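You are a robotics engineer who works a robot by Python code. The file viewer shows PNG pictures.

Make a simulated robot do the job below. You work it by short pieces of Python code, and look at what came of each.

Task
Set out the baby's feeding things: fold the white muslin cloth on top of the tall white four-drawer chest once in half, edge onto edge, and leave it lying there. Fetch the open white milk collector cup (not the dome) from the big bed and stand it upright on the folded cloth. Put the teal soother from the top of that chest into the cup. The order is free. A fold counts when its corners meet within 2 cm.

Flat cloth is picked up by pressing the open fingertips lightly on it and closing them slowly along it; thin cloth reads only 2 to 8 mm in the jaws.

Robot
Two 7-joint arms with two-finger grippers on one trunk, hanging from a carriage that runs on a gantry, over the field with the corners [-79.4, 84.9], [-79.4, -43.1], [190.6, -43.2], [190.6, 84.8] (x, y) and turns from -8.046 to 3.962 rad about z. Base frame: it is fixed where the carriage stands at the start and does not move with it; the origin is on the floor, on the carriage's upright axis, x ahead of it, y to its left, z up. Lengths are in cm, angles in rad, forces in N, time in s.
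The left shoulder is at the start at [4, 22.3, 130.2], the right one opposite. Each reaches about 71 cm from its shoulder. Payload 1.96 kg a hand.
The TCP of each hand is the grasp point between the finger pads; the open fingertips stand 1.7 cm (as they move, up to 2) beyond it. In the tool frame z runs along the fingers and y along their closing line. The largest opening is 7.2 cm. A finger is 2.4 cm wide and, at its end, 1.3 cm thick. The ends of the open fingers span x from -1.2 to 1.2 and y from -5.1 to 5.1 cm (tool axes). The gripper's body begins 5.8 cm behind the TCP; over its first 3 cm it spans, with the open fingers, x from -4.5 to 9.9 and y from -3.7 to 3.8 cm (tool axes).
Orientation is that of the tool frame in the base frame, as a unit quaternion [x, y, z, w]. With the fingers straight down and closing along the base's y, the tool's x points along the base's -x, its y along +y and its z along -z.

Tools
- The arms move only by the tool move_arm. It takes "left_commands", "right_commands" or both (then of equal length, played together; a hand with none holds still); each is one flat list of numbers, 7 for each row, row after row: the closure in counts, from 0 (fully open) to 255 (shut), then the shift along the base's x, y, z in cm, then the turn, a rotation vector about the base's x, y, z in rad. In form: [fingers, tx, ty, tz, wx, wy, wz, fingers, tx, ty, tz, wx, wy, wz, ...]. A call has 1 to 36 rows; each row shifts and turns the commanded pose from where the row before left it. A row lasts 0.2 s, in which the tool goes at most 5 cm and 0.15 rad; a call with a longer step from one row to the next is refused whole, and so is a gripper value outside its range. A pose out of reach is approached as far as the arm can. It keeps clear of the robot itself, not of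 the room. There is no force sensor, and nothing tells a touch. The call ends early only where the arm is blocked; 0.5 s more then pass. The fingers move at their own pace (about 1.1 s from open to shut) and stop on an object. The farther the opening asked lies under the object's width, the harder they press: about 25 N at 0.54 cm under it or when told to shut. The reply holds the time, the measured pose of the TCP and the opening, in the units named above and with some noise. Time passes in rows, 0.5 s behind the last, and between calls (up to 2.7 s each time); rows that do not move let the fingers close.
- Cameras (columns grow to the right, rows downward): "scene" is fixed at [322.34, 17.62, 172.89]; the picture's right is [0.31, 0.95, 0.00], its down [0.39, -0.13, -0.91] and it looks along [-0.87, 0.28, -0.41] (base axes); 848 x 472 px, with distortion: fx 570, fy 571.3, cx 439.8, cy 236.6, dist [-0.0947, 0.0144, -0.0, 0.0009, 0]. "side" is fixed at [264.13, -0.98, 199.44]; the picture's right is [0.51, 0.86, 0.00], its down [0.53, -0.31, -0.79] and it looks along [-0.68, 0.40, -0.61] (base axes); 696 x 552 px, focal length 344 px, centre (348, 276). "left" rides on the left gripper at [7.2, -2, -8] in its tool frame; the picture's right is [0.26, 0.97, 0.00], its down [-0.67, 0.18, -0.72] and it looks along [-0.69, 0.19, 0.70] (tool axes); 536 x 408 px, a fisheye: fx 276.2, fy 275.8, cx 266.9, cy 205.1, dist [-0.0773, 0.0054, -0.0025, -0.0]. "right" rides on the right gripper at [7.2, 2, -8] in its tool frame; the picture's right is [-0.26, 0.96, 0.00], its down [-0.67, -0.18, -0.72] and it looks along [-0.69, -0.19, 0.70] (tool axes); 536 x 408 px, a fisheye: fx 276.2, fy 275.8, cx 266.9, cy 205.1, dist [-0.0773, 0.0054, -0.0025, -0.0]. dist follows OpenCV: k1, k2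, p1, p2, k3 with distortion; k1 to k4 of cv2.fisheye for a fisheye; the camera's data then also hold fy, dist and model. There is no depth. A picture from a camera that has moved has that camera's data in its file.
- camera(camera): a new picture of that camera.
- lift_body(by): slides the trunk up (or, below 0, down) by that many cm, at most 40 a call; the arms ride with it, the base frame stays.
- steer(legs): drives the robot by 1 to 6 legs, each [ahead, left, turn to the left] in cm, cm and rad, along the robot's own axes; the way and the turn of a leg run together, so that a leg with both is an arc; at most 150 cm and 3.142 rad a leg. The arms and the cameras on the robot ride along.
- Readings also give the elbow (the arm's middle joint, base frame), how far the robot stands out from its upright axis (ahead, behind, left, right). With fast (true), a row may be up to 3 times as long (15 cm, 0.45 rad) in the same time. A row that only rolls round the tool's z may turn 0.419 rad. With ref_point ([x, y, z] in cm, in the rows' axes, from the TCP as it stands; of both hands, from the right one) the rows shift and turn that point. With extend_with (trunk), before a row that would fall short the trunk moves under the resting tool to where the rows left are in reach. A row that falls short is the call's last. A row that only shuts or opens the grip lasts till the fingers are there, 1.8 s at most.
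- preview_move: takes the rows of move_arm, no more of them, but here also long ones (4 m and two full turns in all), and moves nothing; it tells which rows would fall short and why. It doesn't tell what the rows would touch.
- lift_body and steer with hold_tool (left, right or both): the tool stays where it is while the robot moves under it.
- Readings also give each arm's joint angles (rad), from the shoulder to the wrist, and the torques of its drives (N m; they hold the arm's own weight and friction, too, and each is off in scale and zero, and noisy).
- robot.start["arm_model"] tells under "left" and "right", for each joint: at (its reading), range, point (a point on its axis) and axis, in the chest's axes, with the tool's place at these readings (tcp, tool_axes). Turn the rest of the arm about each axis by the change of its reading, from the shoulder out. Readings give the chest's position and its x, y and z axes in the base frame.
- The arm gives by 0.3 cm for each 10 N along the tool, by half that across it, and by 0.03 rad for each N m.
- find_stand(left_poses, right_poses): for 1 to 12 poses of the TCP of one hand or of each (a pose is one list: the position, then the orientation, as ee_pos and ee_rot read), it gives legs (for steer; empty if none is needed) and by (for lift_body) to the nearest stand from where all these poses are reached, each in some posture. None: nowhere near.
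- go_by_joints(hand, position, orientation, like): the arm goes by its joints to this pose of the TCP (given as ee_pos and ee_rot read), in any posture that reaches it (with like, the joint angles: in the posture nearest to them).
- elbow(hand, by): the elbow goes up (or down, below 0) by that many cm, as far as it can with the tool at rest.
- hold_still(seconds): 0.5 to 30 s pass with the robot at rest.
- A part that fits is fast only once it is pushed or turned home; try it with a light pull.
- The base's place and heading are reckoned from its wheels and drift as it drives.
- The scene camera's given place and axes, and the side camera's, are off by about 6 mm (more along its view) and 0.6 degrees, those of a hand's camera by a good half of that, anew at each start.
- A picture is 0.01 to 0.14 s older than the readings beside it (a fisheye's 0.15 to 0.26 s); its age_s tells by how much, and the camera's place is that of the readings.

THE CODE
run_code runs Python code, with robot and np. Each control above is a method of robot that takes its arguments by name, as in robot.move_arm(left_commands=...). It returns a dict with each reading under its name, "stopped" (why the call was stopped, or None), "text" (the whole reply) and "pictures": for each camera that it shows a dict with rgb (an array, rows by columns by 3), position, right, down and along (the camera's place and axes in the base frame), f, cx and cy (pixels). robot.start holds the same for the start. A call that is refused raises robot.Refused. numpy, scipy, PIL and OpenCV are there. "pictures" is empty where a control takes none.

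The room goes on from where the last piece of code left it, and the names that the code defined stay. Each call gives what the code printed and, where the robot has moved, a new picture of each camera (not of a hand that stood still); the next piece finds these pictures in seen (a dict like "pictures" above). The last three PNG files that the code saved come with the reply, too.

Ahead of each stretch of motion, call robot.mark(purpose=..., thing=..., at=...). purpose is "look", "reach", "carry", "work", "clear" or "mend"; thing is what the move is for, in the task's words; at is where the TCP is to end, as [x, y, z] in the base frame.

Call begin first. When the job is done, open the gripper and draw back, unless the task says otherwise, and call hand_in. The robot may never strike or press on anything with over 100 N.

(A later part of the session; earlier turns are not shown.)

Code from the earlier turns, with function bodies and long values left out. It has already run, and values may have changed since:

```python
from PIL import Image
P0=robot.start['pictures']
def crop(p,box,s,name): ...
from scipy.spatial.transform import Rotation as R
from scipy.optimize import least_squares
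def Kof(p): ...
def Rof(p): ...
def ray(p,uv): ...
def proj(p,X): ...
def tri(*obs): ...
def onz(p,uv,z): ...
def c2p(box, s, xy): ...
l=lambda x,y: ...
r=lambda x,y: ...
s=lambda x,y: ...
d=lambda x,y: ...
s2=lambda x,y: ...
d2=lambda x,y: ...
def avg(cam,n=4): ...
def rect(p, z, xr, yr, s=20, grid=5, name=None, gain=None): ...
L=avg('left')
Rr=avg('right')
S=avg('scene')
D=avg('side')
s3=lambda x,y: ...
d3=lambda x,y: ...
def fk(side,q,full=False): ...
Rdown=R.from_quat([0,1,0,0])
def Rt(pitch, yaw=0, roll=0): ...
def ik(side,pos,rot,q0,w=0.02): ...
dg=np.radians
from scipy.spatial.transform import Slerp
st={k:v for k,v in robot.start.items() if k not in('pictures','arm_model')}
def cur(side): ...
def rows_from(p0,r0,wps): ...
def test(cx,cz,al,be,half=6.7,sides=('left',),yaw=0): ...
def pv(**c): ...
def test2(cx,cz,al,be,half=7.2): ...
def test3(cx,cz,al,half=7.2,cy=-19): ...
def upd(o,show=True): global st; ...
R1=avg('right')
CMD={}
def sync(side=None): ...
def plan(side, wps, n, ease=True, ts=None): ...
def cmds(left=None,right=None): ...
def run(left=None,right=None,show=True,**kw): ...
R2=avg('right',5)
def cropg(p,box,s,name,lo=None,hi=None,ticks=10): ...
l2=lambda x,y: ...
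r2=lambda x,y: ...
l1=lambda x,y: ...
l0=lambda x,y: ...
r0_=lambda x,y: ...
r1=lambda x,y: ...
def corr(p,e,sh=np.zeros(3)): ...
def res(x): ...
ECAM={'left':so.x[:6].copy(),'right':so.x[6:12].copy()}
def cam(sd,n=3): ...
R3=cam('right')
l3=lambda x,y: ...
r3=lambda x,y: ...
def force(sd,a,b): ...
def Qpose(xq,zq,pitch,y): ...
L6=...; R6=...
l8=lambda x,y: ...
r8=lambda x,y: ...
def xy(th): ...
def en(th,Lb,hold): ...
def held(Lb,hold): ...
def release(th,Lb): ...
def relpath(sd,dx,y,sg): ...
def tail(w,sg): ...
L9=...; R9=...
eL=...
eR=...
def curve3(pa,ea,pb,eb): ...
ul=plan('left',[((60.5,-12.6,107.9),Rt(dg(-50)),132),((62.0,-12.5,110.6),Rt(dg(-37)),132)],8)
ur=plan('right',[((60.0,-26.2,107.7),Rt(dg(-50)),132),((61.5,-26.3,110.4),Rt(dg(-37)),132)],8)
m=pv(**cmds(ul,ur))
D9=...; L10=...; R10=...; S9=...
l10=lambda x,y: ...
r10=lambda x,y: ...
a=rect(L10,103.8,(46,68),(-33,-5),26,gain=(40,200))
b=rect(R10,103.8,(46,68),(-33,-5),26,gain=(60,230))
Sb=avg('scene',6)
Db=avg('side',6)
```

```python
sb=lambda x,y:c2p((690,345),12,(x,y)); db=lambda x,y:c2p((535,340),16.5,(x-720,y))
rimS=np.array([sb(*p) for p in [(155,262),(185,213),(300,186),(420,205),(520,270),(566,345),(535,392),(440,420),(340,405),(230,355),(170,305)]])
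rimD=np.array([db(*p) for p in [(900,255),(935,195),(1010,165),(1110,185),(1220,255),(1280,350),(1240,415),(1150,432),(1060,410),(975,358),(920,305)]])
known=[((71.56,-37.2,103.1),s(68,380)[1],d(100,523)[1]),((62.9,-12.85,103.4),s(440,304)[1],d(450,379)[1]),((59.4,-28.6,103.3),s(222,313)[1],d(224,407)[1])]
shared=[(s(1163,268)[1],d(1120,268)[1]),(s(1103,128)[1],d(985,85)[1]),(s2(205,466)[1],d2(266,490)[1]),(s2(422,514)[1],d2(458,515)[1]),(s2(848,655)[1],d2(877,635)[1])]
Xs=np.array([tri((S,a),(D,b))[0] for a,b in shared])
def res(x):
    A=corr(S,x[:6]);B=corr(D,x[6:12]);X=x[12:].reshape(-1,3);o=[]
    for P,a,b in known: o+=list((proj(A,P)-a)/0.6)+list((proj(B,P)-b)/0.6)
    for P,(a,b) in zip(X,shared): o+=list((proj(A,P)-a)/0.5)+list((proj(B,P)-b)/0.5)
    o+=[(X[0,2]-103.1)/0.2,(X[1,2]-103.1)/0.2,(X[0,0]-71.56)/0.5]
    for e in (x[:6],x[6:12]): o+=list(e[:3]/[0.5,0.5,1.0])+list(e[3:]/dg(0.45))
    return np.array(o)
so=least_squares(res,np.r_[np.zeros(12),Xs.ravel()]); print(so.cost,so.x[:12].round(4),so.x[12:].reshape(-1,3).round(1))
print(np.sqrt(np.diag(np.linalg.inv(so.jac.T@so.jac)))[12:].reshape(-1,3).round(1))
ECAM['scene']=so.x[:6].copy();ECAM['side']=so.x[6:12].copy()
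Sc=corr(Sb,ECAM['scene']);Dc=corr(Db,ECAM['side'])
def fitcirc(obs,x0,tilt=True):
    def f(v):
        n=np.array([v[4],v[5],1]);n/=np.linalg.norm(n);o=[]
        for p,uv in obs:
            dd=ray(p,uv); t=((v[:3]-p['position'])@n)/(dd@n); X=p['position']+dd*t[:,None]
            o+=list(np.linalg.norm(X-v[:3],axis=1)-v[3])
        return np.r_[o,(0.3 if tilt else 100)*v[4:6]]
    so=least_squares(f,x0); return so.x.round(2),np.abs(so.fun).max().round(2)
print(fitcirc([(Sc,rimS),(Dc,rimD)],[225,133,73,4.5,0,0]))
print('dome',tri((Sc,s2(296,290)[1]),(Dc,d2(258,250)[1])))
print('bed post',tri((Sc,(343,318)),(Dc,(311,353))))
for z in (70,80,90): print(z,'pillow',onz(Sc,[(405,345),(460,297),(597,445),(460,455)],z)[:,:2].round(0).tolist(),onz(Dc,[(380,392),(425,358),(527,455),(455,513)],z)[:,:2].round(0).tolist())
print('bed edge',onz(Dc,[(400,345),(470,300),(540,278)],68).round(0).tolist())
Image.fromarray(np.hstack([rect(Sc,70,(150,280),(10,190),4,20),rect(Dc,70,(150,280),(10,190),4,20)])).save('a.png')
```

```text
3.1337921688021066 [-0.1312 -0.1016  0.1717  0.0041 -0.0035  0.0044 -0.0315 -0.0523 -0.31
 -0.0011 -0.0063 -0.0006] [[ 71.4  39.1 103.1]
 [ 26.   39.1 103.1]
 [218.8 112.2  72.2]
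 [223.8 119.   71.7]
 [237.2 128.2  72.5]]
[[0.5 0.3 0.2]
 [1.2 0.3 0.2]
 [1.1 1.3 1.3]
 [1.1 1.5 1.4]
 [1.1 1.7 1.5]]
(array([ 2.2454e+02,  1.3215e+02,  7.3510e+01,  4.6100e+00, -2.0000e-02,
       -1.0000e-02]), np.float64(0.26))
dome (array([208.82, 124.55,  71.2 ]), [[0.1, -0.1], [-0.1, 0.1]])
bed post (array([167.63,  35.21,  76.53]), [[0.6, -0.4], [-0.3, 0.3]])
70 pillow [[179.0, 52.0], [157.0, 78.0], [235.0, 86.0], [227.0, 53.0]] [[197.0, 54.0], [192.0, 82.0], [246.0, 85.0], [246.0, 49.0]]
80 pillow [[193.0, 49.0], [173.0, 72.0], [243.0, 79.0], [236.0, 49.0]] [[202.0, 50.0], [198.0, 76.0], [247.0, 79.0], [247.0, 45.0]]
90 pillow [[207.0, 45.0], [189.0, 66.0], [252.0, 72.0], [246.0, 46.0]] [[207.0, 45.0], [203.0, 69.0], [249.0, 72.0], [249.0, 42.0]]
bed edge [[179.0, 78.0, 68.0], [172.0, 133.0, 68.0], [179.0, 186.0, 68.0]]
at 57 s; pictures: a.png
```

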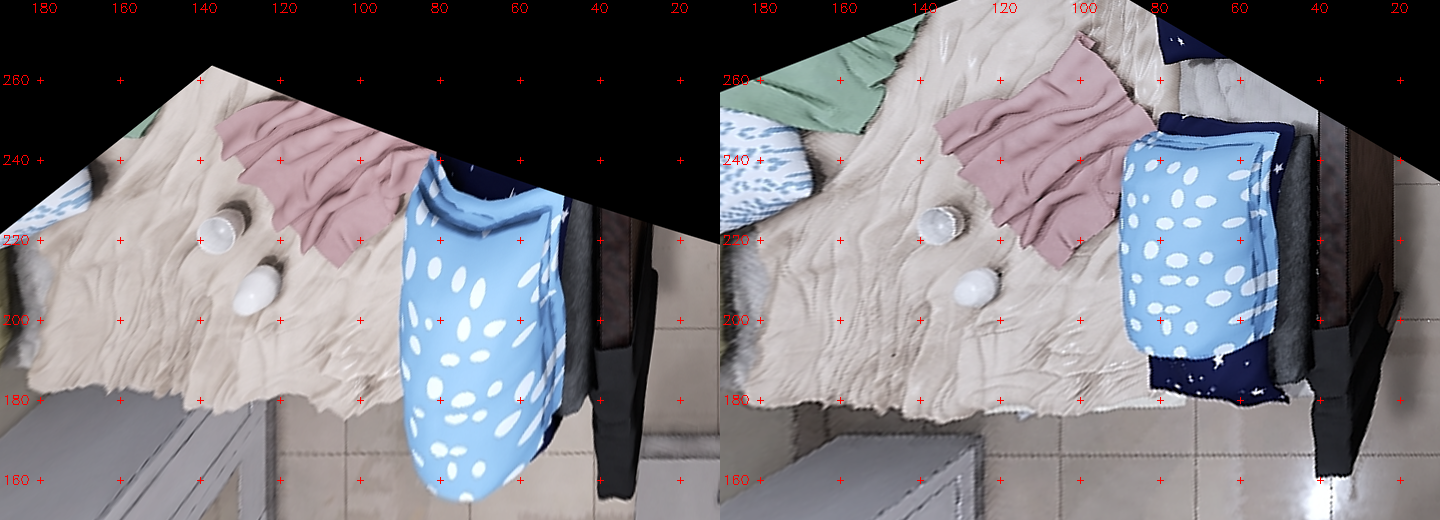

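```python
def toolpt(sd,p,uv,x=1.2):
    # p: corrected picture; uses the nominal mount
    M=Rof(P0[sd]); Rm0=Rdown.as_matrix(); Mt=Rm0.T@M; e=ECAM[sd]
    o_=np.array([7.2,-2 if sd=='left' else 2,-8])+Mt@e[:3]; Mt=Mt@R.from_rotvec(e[3:]).as_matrix()
    v=Mt@(Rof(p).T@ray(p,uv)); return (o_+v*(x-o_[0])/v[0]).round(2)
r6=lambda x,y:c2p((200,70),4,(x,y)); l6=lambda x,y:c2p((20,60),4,(x,y))
for nm,uv in (('outer pad tip',r6(180,395)),('outer pad base',r6(135,640)),('outer pad base back',r6(90,640)),('inner pad tip',r6(318,400)),('inner pad base',r6(432,585)),('inner base back',r6(480,575))): print(nm,toolpt('right',R6,uv))
for nm,uv in (('far base',r6(185,730)),('far tip',r6(280,460)),('far base inner',r6(460,686))): print(nm,toolpt('right',R6,uv,-1.2))
print('pouch text',tri((Sc,s(805,97)[1]),(Dc,d(745,130)[1]),(corr(L,ECAM['left']),(332,196))))
Rg=Rt(0,np.pi/2,-dg(20)); print(Rg.apply([0,0,1]))
o=robot.find_stand(right_poses=[[220,132,72.3]+list(Rg.as_quat()),[220,132,84]+list(Rg.as_quat())]); print(o['text'])
Rg2=Rt(0,0.37,dg(20)); print(Rg2.apply([0,0,1]))
o=robot.find_stand(right_poses=[[226,128,72.3]+list(Rg2.as_quat()),[226,128,84]+list(Rg2.as_quat())]); print(o['text'])
```

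```text
outer pad tip [ 1.2  -0.37  0.11]
outer pad base [ 1.2  -0.56 -2.83]
outer pad base back [ 1.2  -0.94 -2.76]
inner pad tip [ 1.2   0.96 -0.41]
inner pad base [ 1.2   1.73 -2.81]
inner base back [ 1.2   2.09 -2.8 ]
far base [-1.2 -1.  -2. ]
far tip [-1.2   0.    1.68]
far base inner [-1.2   1.72 -2.01]
pouch text (array([ 50.57,  14.78, 113.4 ]), [[-0.2, 0.1], [0.0, 0.0], [0.6, 0.2]])
[ 3.42020143e-01 -8.32667268e-17 -9.39692621e-01]
legs: None
by: None
[-0.12367976  0.31887473 -0.93969262]
legs: None
by: None
at 57 s; pictures: scene, side
```

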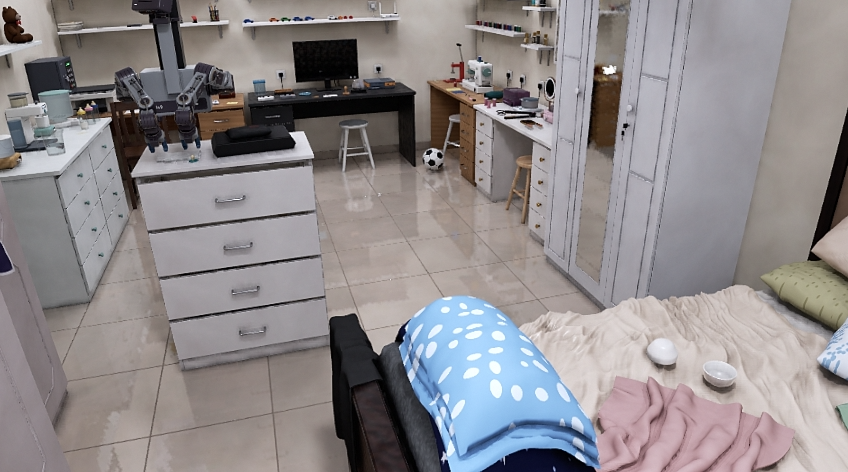

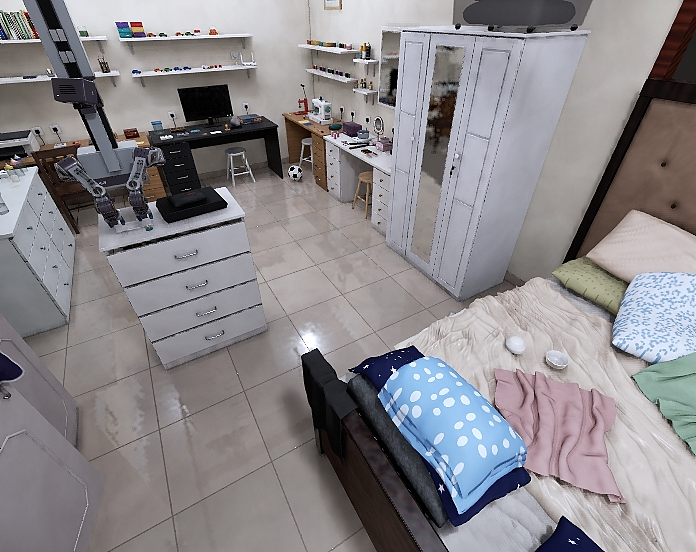

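```python
def grasp_pose(c,a,tilt,side_sign,rad=4.25,dz=-0.3):
    # a: azimuth of the rim point; side_sign +1: cup centre lies on the tool's -y side (hand at the cup's left)
    u=np.array([np.cos(a),np.sin(a),0]); yaw=a-side_sign*np.pi/2
    return np.array(c)+u*rad+[0,0,dz],Rt(0,yaw,-side_sign*tilt)
def rel(P,Rm,cx,cy,cz,h):
    Z=R.from_euler('z',-h); return Z.apply(np.array(P)-[cx,cy,cz]),Z*Rm
cupc=np.array([224.5,132.2,73.5]); q0=np.array([2.3,-0.05,-0.7,1.6,-0.6,-0.9,0])
for (cx,cy,h) in ((187,82,1.6),(187,82,1.9),(187,82,2.2)):
  for cz in (112,118):
    out=[]
    for a,sg in ((np.pi,1),(np.pi+0.45,1),(-1.2,-1),(-0.7,-1)):
        P,Rm=grasp_pose(cupc,a,dg(24),sg); p_,r_=rel(P,Rm,cx,cy,cz,h); q,e,m=ik('right',p_,r_,q0); T,A,pts,_=fk('right',q,True)
        out.append('%.1f/%.2f/el%.2f'%(e,m,q[3]))
    print(h,cz,out)
for (cx,cy,h) in ((98,-35,np.pi),(98,-25,np.pi),(96,-18,3.3)):
  for cz in (112,118):
    P,Rm=grasp_pose([55.5,-19.3,108.5],h+np.pi/2+0.0,dg(24),1); p_,r_=rel(P,Rm,cx,cy,cz,h); q,e,m=ik('right',p_,r_,q0)
    p_,r_=rel([62.9,-12.8,106],Rt(0,h),cx,cy,cz,h); q2,e2,m2=ik('right',p_,r_,q)
    print(cx,cy,cz,'%.1f/%.2f'%(e,m),q.round(2),'%.1f/%.2f'%(e2,m2),q2.round(2))
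o=robot.find_stand(right_poses=[[110,30,100]+list(Rt(0.2,1.0).as_quat())]); print(o['text'])
```

```text
1.6 112 ['0.0/0.31/el0.81', '0.0/0.29/el1.22', '0.0/0.94/el1.25', '0.0/0.76/el0.79']
1.6 118 ['0.4/0.19/el0.22', '0.0/0.30/el0.93', '0.0/0.93/el0.96', '0.1/0.26/el0.29']
1.9 112 ['0.0/0.50/el1.29', '0.0/0.43/el1.54', '0.0/0.98/el1.48', '0.0/0.85/el1.11']
1.9 118 ['0.0/0.57/el1.02', '0.0/0.48/el1.32', '0.0/0.92/el1.22', '0.0/0.73/el0.76']
2.2 112 ['0.0/0.83/el1.53', '0.0/0.78/el1.72', '0.0/0.71/el1.52', '0.0/0.74/el1.17']
2.2 118 ['0.0/0.87/el1.29', '0.0/0.80/el1.51', '0.0/0.75/el1.25', '0.0/0.34/el0.97']
98 -35 112 0.0/0.00 [ 2.55 -0.4   0.4   1.26  1.03 -1.25 -0.43] 0.0/0.27 [ 2.7   0.54  0.73  1.94  1.14 -0.8  -0.4 ]
98 -35 118 0.0/0.05 [ 2.47 -0.35  0.45  1.4   0.87 -1.07 -0.19] 0.0/0.32 [ 2.65  0.5   0.56  2.05  0.87 -0.65 -0.26]
98 -25 112 0.4/0.00 [ 2.13 -0.4   0.3   0.57 -1.24 -2.01  1.75] 0.0/0.05 [ 2.92 -0.07  0.3   1.95 -0.01 -0.96  0.32]
98 -25 118 3.7/0.00 [ 2.26 -0.4   0.84  1.08  1.47 -0.89 -0.46] 0.0/0.35 [ 2.36  0.38  1.04  1.94  1.12 -0.6  -0.07]
96 -18 112 0.3/0.00 [ 2.2  -0.4   0.37  0.7  -1.36 -2.01  1.93] 1.9/0.00 [ 2.97 -0.4   0.01  1.95 -0.7  -0.91  0.66]
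96 -18 118 3.1/0.00 [ 2.3  -0.4   0.9   1.15  1.47 -0.89 -0.38] 0.0/0.35 [ 2.36  0.38  1.14  2.07  1.12 -0.58  0.09]
legs: [[52.5, 45.0, 0.0]]
by: 0.0
at 57 s; pictures: scene, side
```

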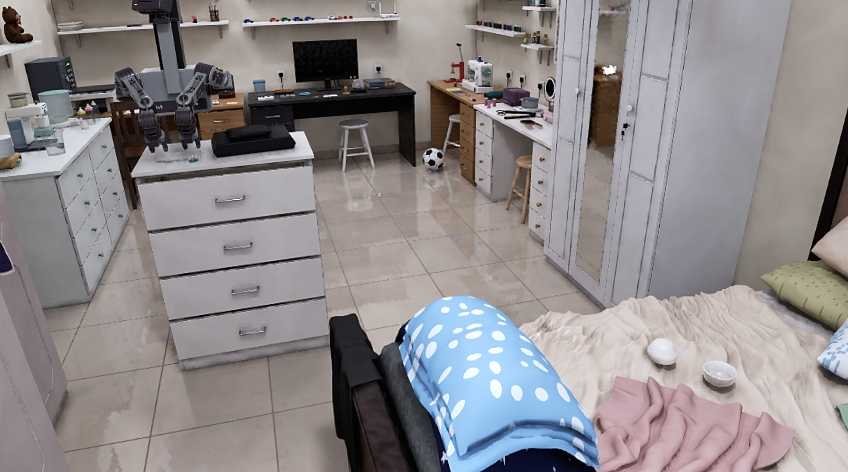

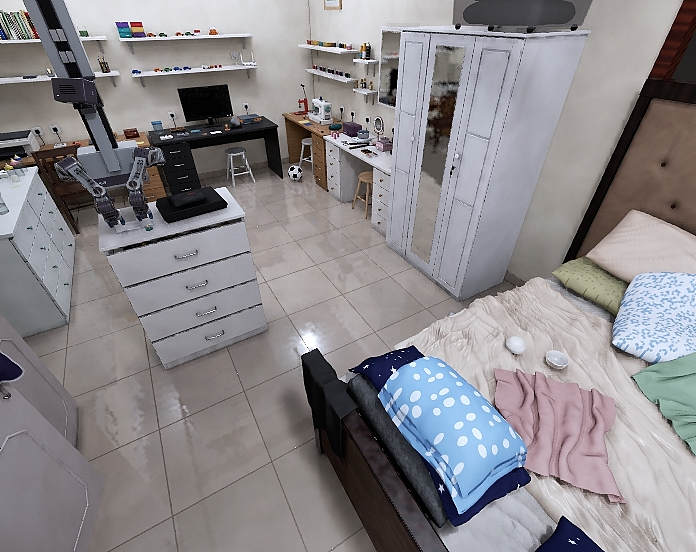

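```python
H=1.9
Pg,Rg=grasp_pose(cupc,-1.2,dg(24),-1); prel,Rrel=rel(Pg,Rg,187,82,118,H); print(prel.round(1))
ch=np.array(st['chest position'])
wr=plan('right',[((60,-31,118),Slerp([0,1],R.concatenate([CMD['right'][1],Rrel]))(0.27),132),(ch+[33,-36,-4],Rrel,132)],18)
wl=plan('left',[((60.5,-10,119),Rt(dg(-20)),132),(ch+[33,19,-3],Rt(0),132)],18)
m=pv(**cmds(wl,wr)); print(m)
if m.startswith('every'):
    robot.mark(purpose='clear',thing='white muslin cloth',at=list(wr[-1][1].round(1)))
    run(wl,wr)
    L11=cam('left');R11=cam('right')
```

```text
[ 31.1 -51.9 -44.8]
every row is in reach
t 62.0 stopped None chest [22.85, -19.05, 130.29]
left [5.5880e+01 3.0000e-02 1.2713e+02] err [0.07 0.13 0.06] [0.006 0.002 0.002] w 3.43 
  q [2.967, 0.304, 0.485, 2.028, 0.677, -0.991, -0.134] 
  tq [7.46, -0.64, 1.2, -3.6, -0.17, 0.0, 0.14]
right [ 55.83 -55.2  126.05] err [ 0.02 -0.1  -0.02] [-0.002 -0.003 -0.003] w 3.44 
  q [2.932, -0.194, -0.906, 2.215, -0.714, -0.515, 1.18] 
  tq [5.87, -2.64, -1.45, -4.52, -0.26, 0.42, 0.06]
["left joints allow a turn about the tool's z of: [2.793, -3.316]", "right joints allow a turn about the tool's z of: [1.745, -3.491]"]
at 62 s; pictures: scene, right, left, side
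```

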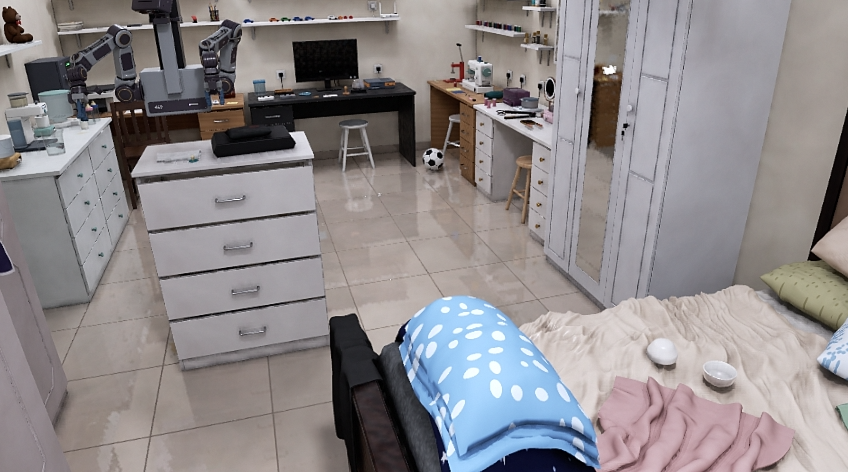

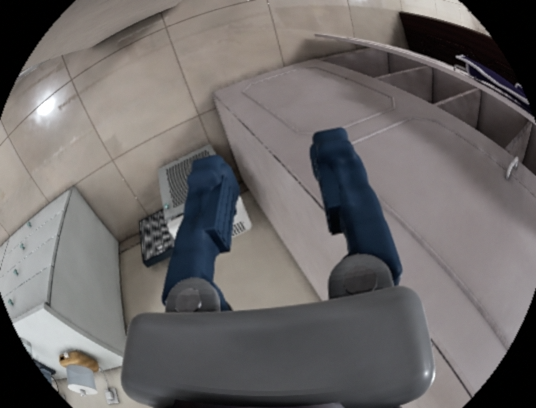

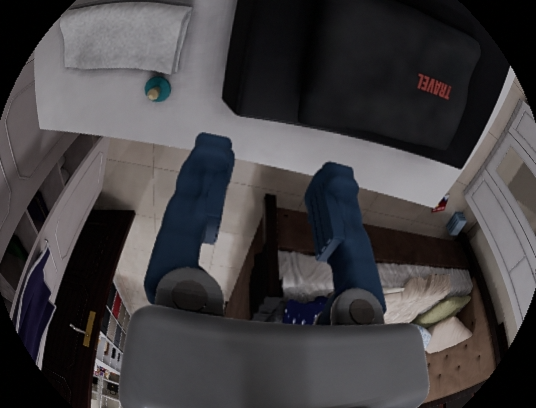

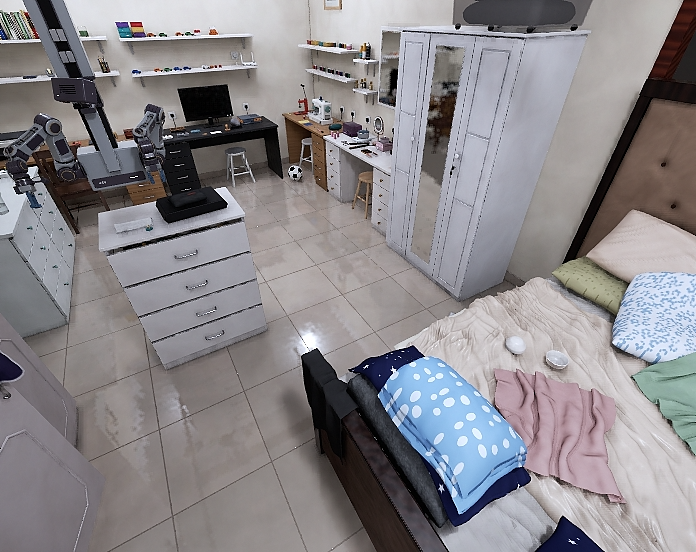

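```python
print(tri((corr(Rr,ECAM['right']),(252,165)),(corr(R1,ECAM['right']),(280,166)),(R11,(314,34))))
print(tri((R11,(314,34)),(L11,(107,138))))
def simlegs(x,y,h,legs,n=6):
    out=[]
    for a,l_,t in legs:
        for i in range(n*10):
            hh=h+t/(n*20); x+=(a*np.cos(hh)-l_*np.sin(hh))/(n*10); y+=(a*np.sin(hh)+l_*np.cos(hh))/(n*10); h+=t/(n*10)
            if i%10==9: out.append((x,y,h))
    return np.array(out)
legs=[[55,0,0],[85,-17.5,0.95],[85,-17.5,0.95]]
for x,y,h in simlegs(22.85,-19.05,0,legs,4):
    print(round(x),round(y),round(h,2),'hand',(np.array([x,y])+R.from_euler('z',h).apply([33,-42,0])[:2]).round(0))
Image.fromarray(np.hstack([cropg(R11,(280,0,536,200),3,None),cropg(L11,(0,100,200,300),3,None)])).save('a.png')
```

```text
(array([139.72, -75.34,  -7.03]), [[1.1, 7.0], [-1.6, -4.9], [-2.6, -0.8]])
(array([130.43, -70.66,  17.54]), [[6.8, -2.4], [-0.4, -6.5]])
37 -19 0.0 hand [ 70. -61.]
50 -19 0.0 hand [ 83. -61.]
64 -19 0.0 hand [ 97. -61.]
78 -19 0.0 hand [111. -61.]
99 -21 0.24 hand [141. -54.]
121 -18 0.47 hand [169. -40.]
141 -9 0.71 hand [193. -20.]
158 3 0.95 hand [212.   6.]
172 20 1.19 hand [224.  35.]
182 39 1.42 hand [228.  66.]
187 60 1.66 hand [226.  97.]
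187 82 1.9 hand [216. 127.]
at 62 s; pictures: a.png
```

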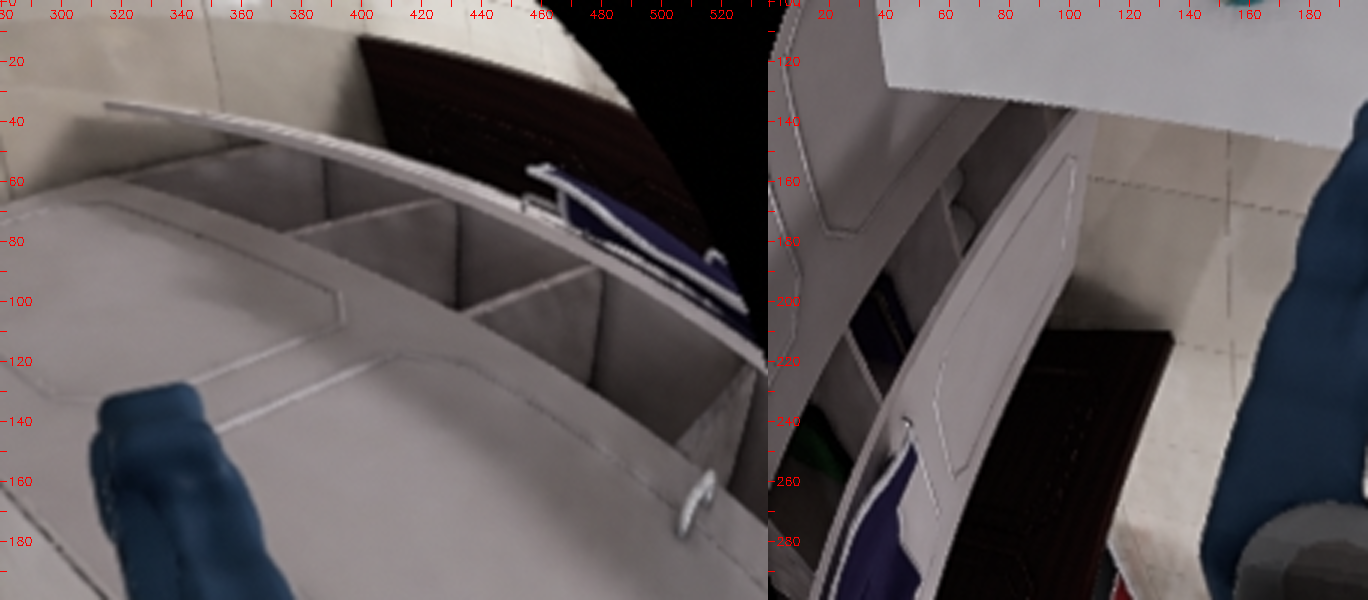

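```python
def lastleg(x,y,h,X,Y,Hh):
    t=Hh-h; c=np.array([X-x,Y-y]); k=1 if abs(t)<1e-6 else (t/2)/np.sin(t/2)
    v=R.from_euler('z',-(h+t/2)).apply([c[0],c[1],0])[:2]*k
    return [round(float(v[0]),1),round(float(v[1]),1),round(float(t),3)]
legs=[[55,4,0],[75,-2,0.75]]; e=simlegs(22.85,-19.05,0,legs)[-1]; legs.append(lastleg(*e,186.5,81.5,1.9)); print(legs)
print(simlegs(22.85,-19.05,0,legs,2).round(1).tolist())
robot.mark(purpose='reach',thing='open white milk collector cup',at=[226,128,73])
o=upd(robot.steer(legs=legs))
```

```text
[[55, 4, 0], [75, -2, 0.75], [83.6, -22.4, 1.15]]
[[50.4, -17.1, 0.0], [77.8, -15.1, 0.0], [114.7, -9.1, 0.4], [146.7, 10.0, 0.7], [177.2, 39.9, 1.3], [186.5, 81.5, 1.9]]
time: 73.2
left_ee_pos: [160.64, 107.93, 127.1]
left_ee_rot: [0.807, -0.59, 0.001, 0.003]
left_gripper_width: 3.43
left_joint angles: [2.967, 0.304, 0.483, 2.028, 0.675, -0.991, -0.134]
left_joint torques: [7.15, -1.01, 1.35, -3.26, -0.09, -0.01, 0.18]
left_elbow: [158.21, 84.22, 154.75]
right_ee_pos: [213.05, 124.51, 125.98]
right_ee_rot: [-0.168, 0.963, 0.205, -0.035]
right_gripper_width: 3.44
right_joint angles: [2.934, -0.197, -0.904, 2.215, -0.714, -0.517, 1.182]
right_joint torques: [6.87, -2.14, -1.35, -4.74, -0.31, 0.46, 0.07]
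right_elbow: [203.79, 98.3, 155.15]
trunk travel left (down, up): [-62.5, 21.5]
robot x, y, heading: [188.6, 82.29, 1.877]
stands out: [37.4, 9.4, 35.3, 40.7]
chest position: [188.82, 82.12, 130.28]
chest axes: [[-0.3014, 0.9535, -0.0002], [-0.9535, -0.3014, 0.0001], [0.0001, 0.0003, 1.0]]
cut short: leg 3
at 73 s; pictures: scene, right, left, side
```

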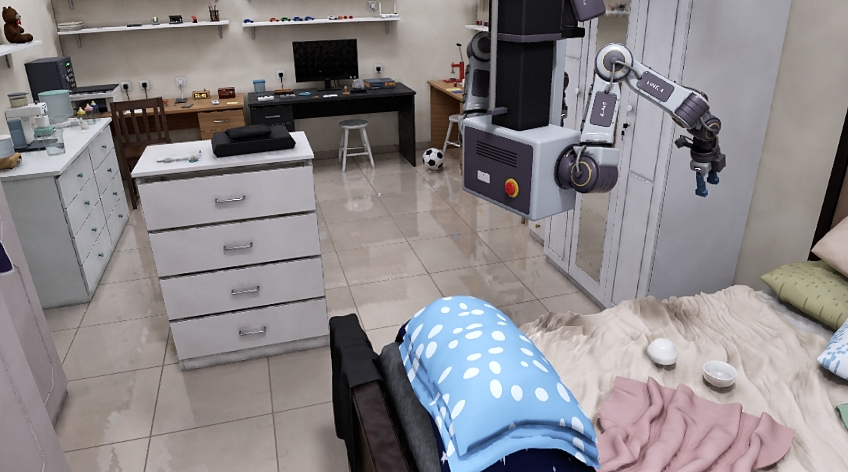

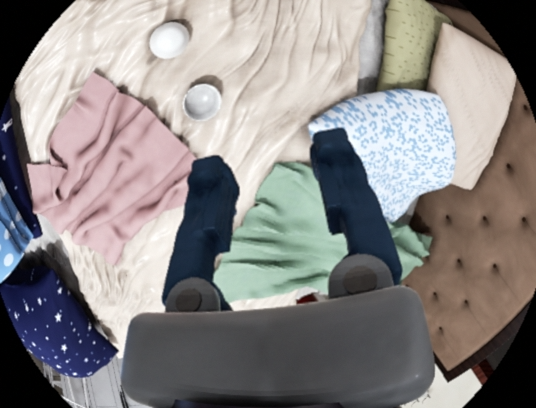

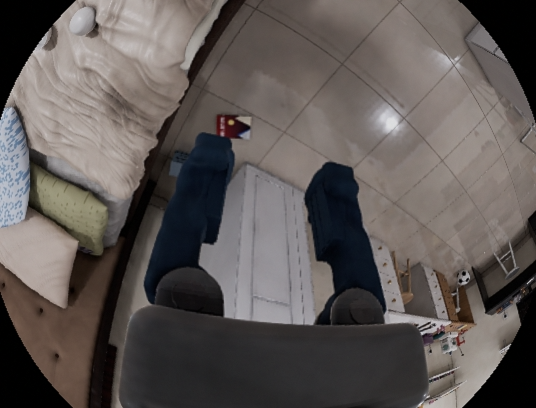

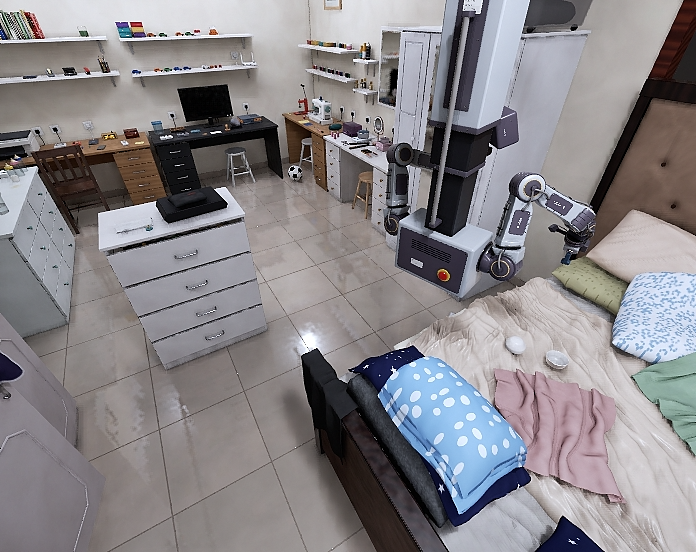

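```python
sync()
R12=cam('right');L12=cam('left');S12=corr(avg('scene',3),ECAM['scene']);D12=corr(avg('side',3),ECAM['side'])
cropg(R12,(135,10,245,135),8,'a.png',100,255)
print('cup',onz(R12,(202,102),73.5),tri((R12,(202,102)),(Sc,s2(700,420)[1]),(Dc,d2(675,380)[1])))
print('dome',tri((R12,(168,40)),(L12,(83,20))),tri((R12,(168,40)),(Sc,s2(296,290)[1]),(Dc,d2(258,250)[1])))
T,Rm=cur('right'); tips=[T+Rm.apply([0,s_*2.9,1.9]) for s_ in (1,-1)]
print(proj(S12,tips),proj(D12,tips))
a=cropg(S12,(670,130,740,210),8,None); b=cropg(D12,(545,205,615,285),8,None); Image.fromarray(np.hstack([a,b])).save('b.png')
Pg,Rg=grasp_pose(cupc,-1.2,dg(24),-1)
for dz in (8,10,12,15):
    w=[(132,Pg+[-2,-3,14+dz],Rg),(132,Pg+[0,0,dz-1],Rg)]
    print(dz,pv(**cmds(None,w)))
```

```text
cup [224.42628191 132.02570482  73.5       ] (array([224.55, 132.12,  73.5 ]), [[0.4, 0.4], [0.1, -0.2], [-0.4, 0.1]])
dome (array([208.61, 124.61,  69.32]), [[-1.1, 0.6], [-0.1, 0.9]]) (array([208.56, 124.8 ,  70.92]), [[0.2, 0.4], [0.1, 0.0], [-0.3, -0.1]])
[[711.6029559  182.75736944]
 [699.72702556 195.54113807]] [[568.969717   252.59303472]
 [563.02268573 263.76010209]]
8 every row is in reach
10 every row is in reach
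12 every row is in reach
15 every row is in reach
at 73 s; pictures: scene, side, a.png, b.png
```

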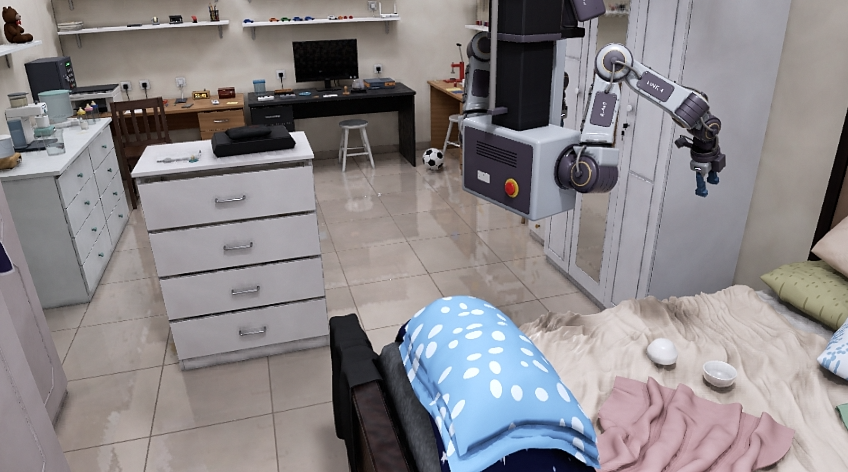

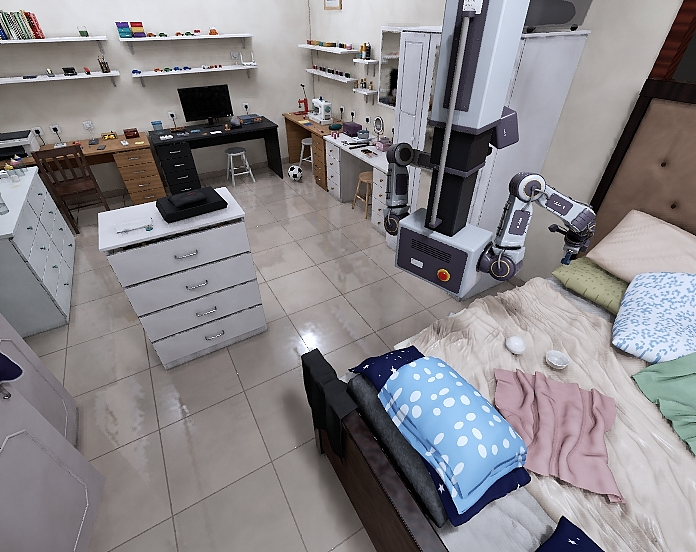

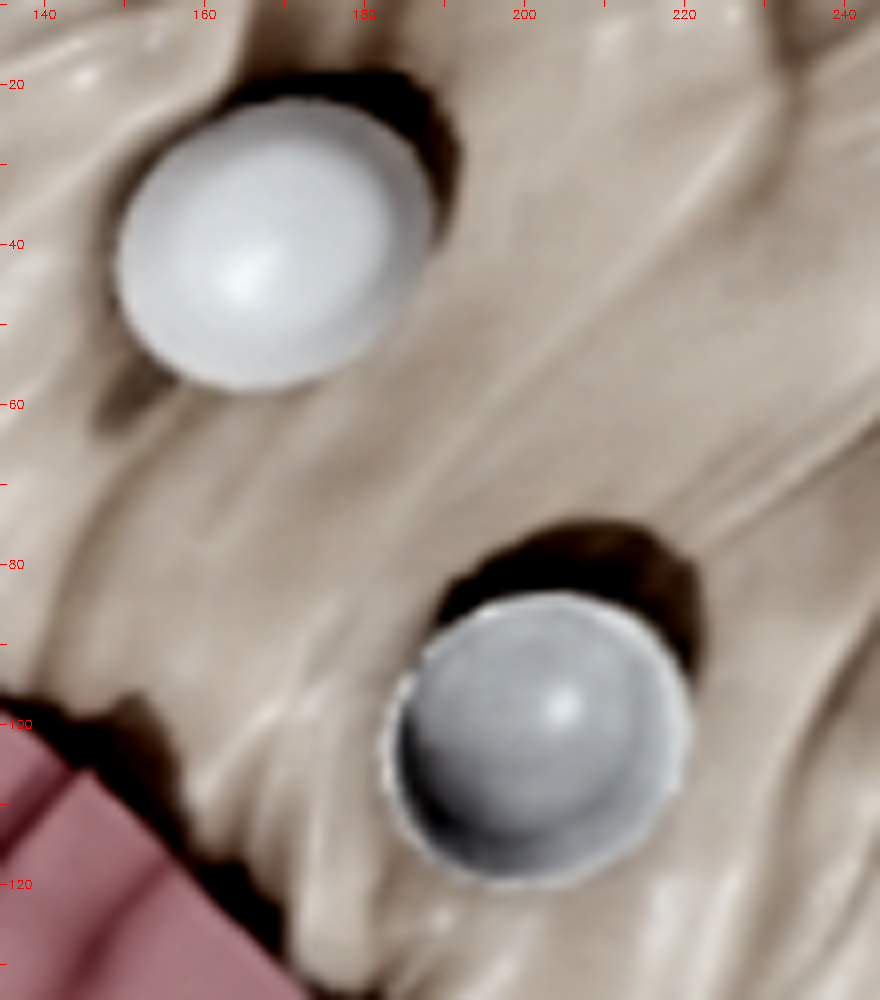

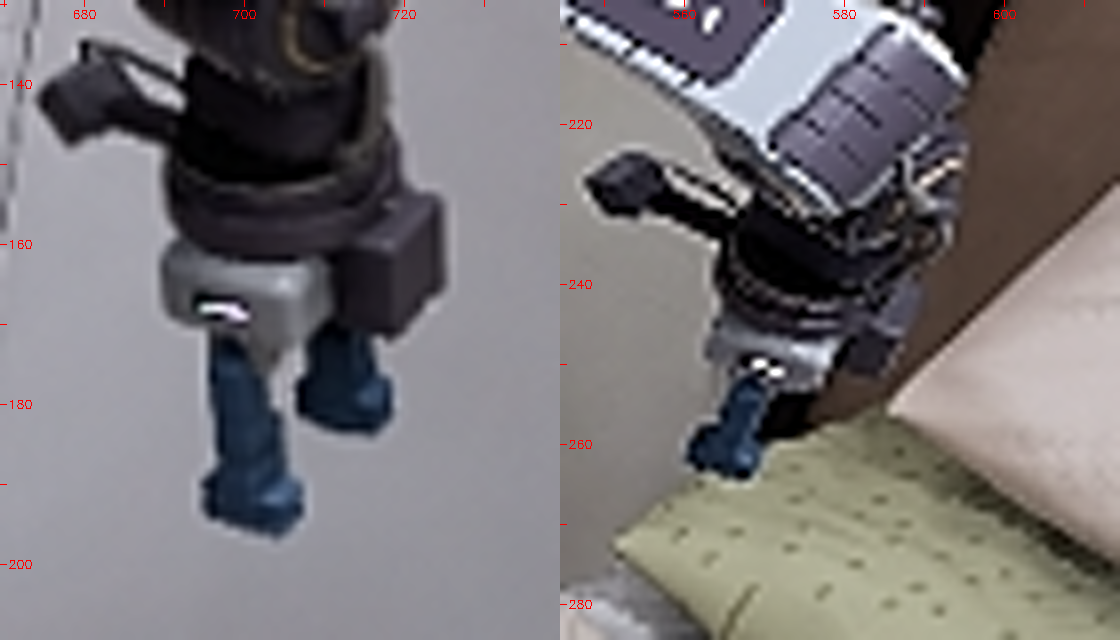

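```python
robot.mark(purpose='reach',thing='open white milk collector cup',at=list(Pg.round(1)))
upd(robot.lift_body(by=-10),False); sync()
cupc=np.array([224.5,132.1,73.5])
Pg,Rg=grasp_pose(cupc,-1.2,dg(22),-1,rad=4.35,dz=-0.1)
u=np.array([np.cos(-1.2),np.sin(-1.2),0])
hov=Pg+u*1.3+[0,0,6.5]
w=plan('right',[(Pg+u*1.5+[-3,0,18],Rg,145),(hov,Rg,155)],14)
w=[(132 if i<4 else 155,p,r_) for i,(g,p,r_) in enumerate(w)]
m=pv(**cmds(None,w)); print(m)
if m.startswith('every'):
    run(None,w)
    R13=cam('right');S13=corr(avg('scene',3),ECAM['scene']);D13=corr(avg('side',3),ECAM['side'])
    cropg(R13,(130,0,450,230),4,'a.png',60,255)
    Image.fromarray(np.hstack([cropg(S13,(680,310,760,400),8,None),cropg(D13,(525,310,590,382),10,None)])).save('b.png')
```

```text
every row is in reach
t 78.4 stopped None chest [188.77, 82.36, 120.63]
right [226.75 126.91  80.01] err [0.2  0.08 0.11] [0.001 0.002 0.   ] w 2.77 
  q [1.702, 0.731, -0.473, 1.471, -0.654, 0.091, 0.822] 
  tq [8.36, -0.68, -1.18, -1.86, -0.45, 0.29, 0.07]
["right joints allow a turn about the tool's z of: [2.793, -6.283]"]
at 78 s; pictures: scene, right, left, side, a.png, b.png
```

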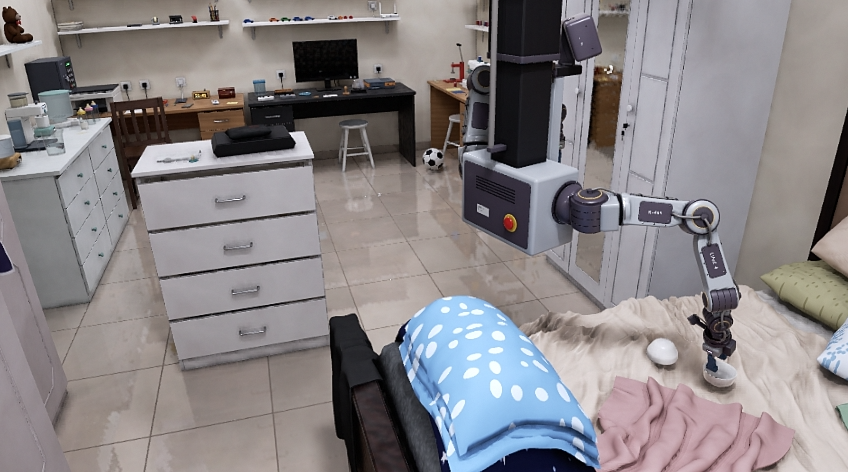

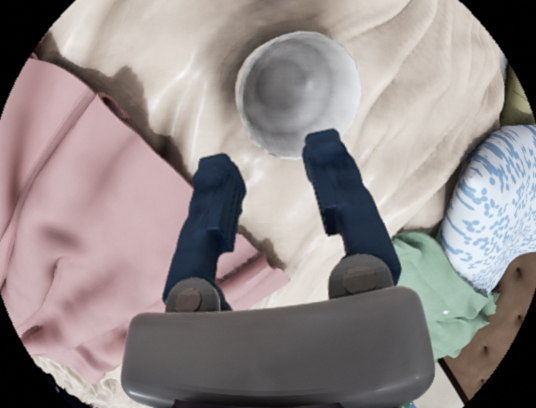

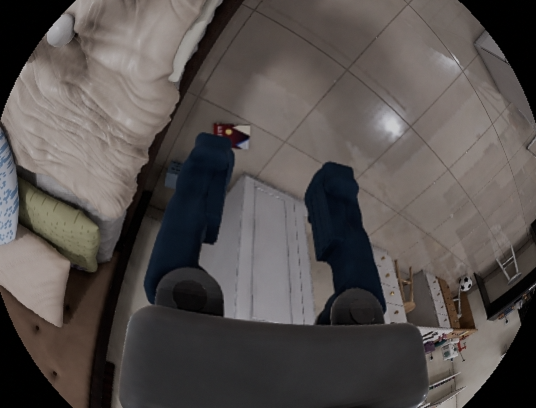

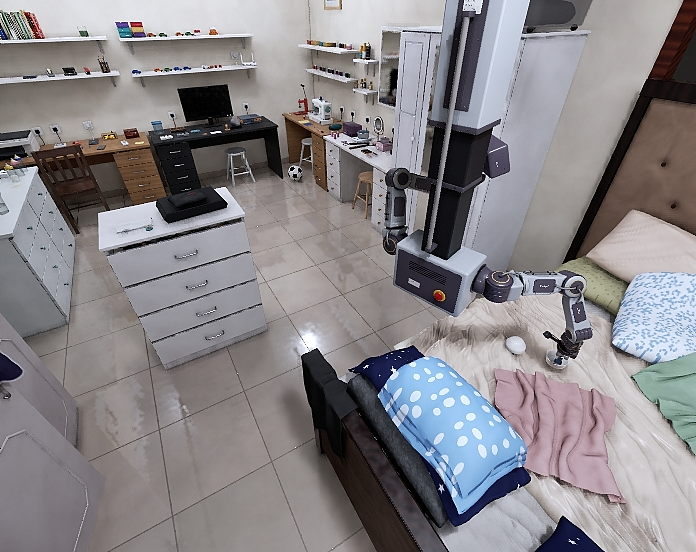

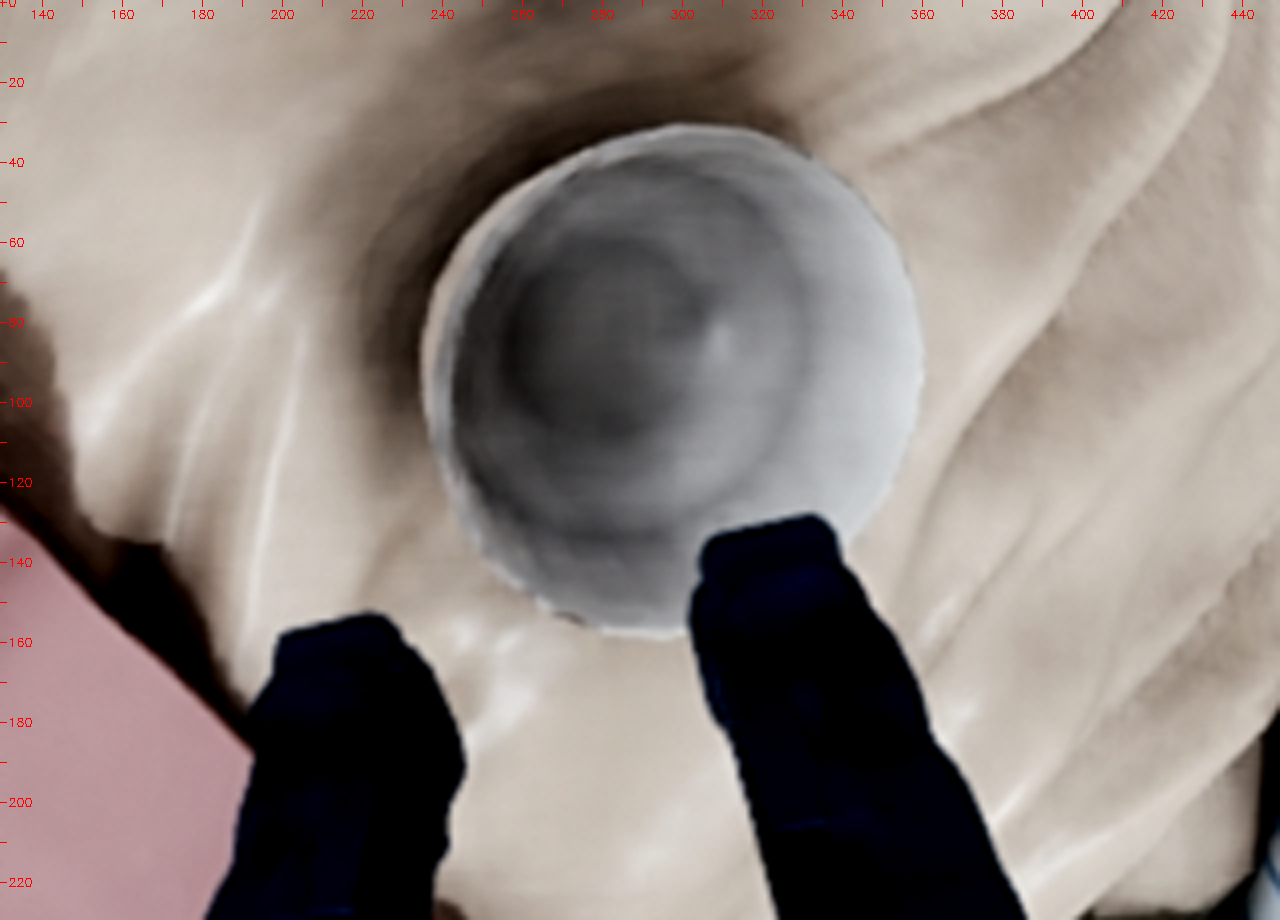

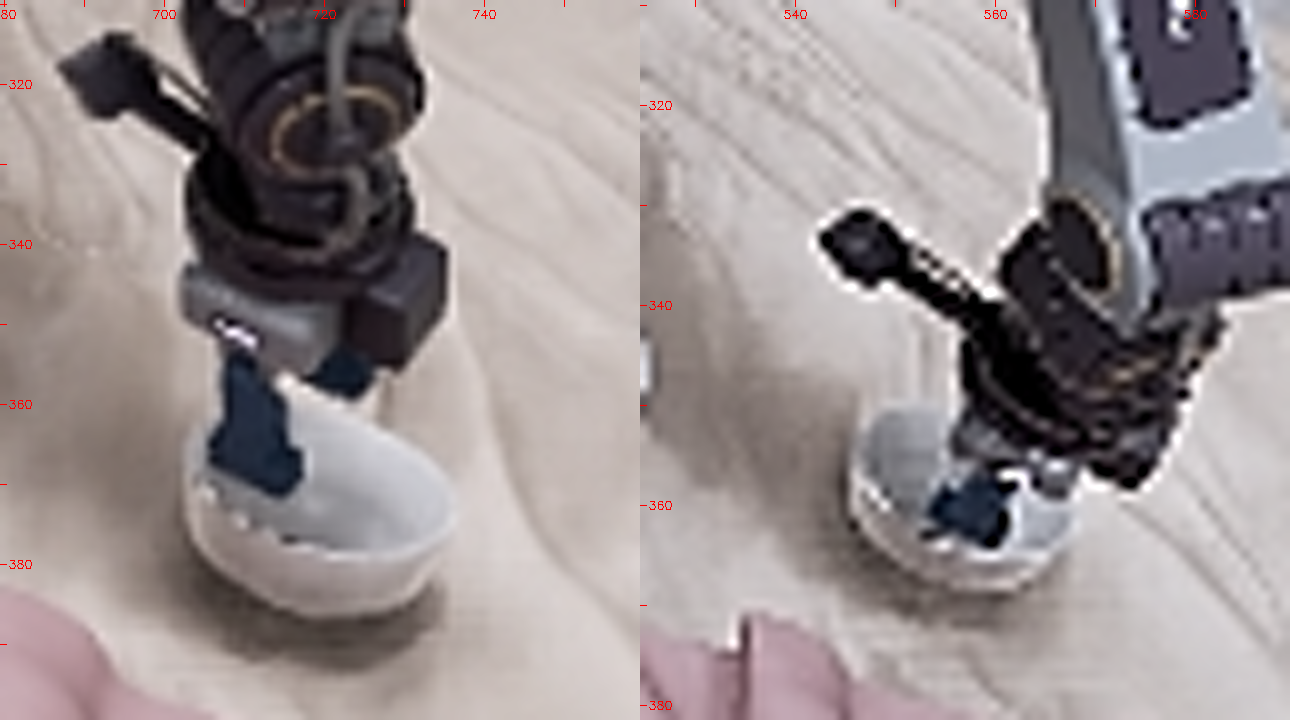

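```python
r13=lambda x,y:c2p((130,0),4,(x,y)); r12=lambda x,y:c2p((135,10),8,(x,y))
rim13=np.array([r13(*p) for p in [(685,124),(750,129),(810,156),(865,200),(905,270),(923,360),(912,450),(875,520),(660,638),(600,630),(545,610),(490,565),(450,490),(600,148)]])
rim12=np.array([r12(*p) for p in [(550,590),(620,607),(675,665),(692,730),(670,810),(610,870),(525,892),(440,868),(395,810),(381,755),(410,672),(470,615)]])
print(fitcirc([(R13,rim13),(R12,rim12)],[224.5,132,73.5,4.6,0,0]))
cf,_=fitcirc([(R13,rim13),(R12,rim12),(Sc,rimS),(Dc,rimD)],[224.5,132,73.5,4.6,0,0]); print(cf,_)
# inner circles, assumed on the cup's axis
def ring(p,uv):
    def f(v):
        X=onz(p,uv,v[0]); return np.hypot(X[:,0]-cf[0],X[:,1]-cf[1])-v[1]
    so=least_squares(f,[71,3]); return so.x.round(2),np.abs(so.fun).max().round(2)
print('knee',ring(R13,np.array([r13(*p) for p in [(650,162),(740,190),(795,260),(808,340),(780,440),(700,520),(610,540),(530,520)]])))
print('floor',ring(R13,np.array([r13(*p) for p in [(610,235),(680,265),(705,330),(670,415),(600,440),(530,410),(503,340),(535,265)]])))
print('inner rim',onz(R13,[r13(455,400),r13(440,400),r13(423,380),r13(685,124),r13(683,140)],cf[2]).round(2), np.hypot(*(onz(R13,[r13(455,400),r13(440,400),r13(423,380),r13(685,124),r13(683,140)],cf[2])[:,:2]-cf[:2]).T))
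print('outer knee',ring(Sc,np.array([sb(*p) for p in [(175,400),(230,455),(310,492),(390,503),(470,485),(515,440)]])))
```

```text
(array([ 2.2464e+02,  1.3210e+02,  7.3260e+01,  4.5300e+00, -1.1000e-01,
       -5.0000e-02]), np.float64(0.25))
[ 2.2461e+02  1.3203e+02  7.3590e+01  4.5500e+00 -2.0000e-02 -2.0000e-02] 0.26
knee (array([71.33,  3.6 ]), np.float64(0.16))
floor (array([69.99,  2.07]), np.float64(0.14))
inner rim [[224.75 127.94  73.59]
 [224.74 127.72  73.59]
 [224.41 127.45  73.59]
 [220.28 131.11  73.59]
 [220.55 131.11  73.59]] [4.0895177  4.31249159 4.57930131 4.42703325 4.16634733]
outer knee (array([70.67,  3.98]), np.float64(0.16))
at 78 s; pictures: none, as the robot has not moved
```

```python
cupc=np.array([224.62,132.05,73.55])
Pg,Rg=grasp_pose(cupc,-1.2,dg(22),-1,rad=4.8,dz=-0.1)
off=cur('right')[0]-CMD['right'][0]
w=plan('right',[(Pg-off*0.7,Rg,155)],7)
robot.mark(purpose='reach',thing='open white milk collector cup',at=list(Pg.round(1)))
run(None,w); free=dict(st)
R14=cam('right');S14=corr(avg('scene',3),ECAM['scene'])
cropg(R14,(150,40,470,300),4,'a.png',40,255); cropg(S14,(685,335,755,405),10,'b.png')
```

```text
t 80.2 stopped None chest [188.78, 82.35, 120.63]
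right [226.24 127.7   73.35] err [ 0.02  0.18 -0.02] [0.001 0.002 0.   ] w 2.77 
  q [1.354, 0.744, -0.216, 1.162, -0.606, 0.079, 0.915] 
  tq [8.39, 1.9, -0.66, -2.11, -0.43, 0.33, 0.11]
["right joints allow a turn about the tool's z of: [2.793, -6.283]"]
at 80 s; pictures: scene, right, side, a.png, b.png
```

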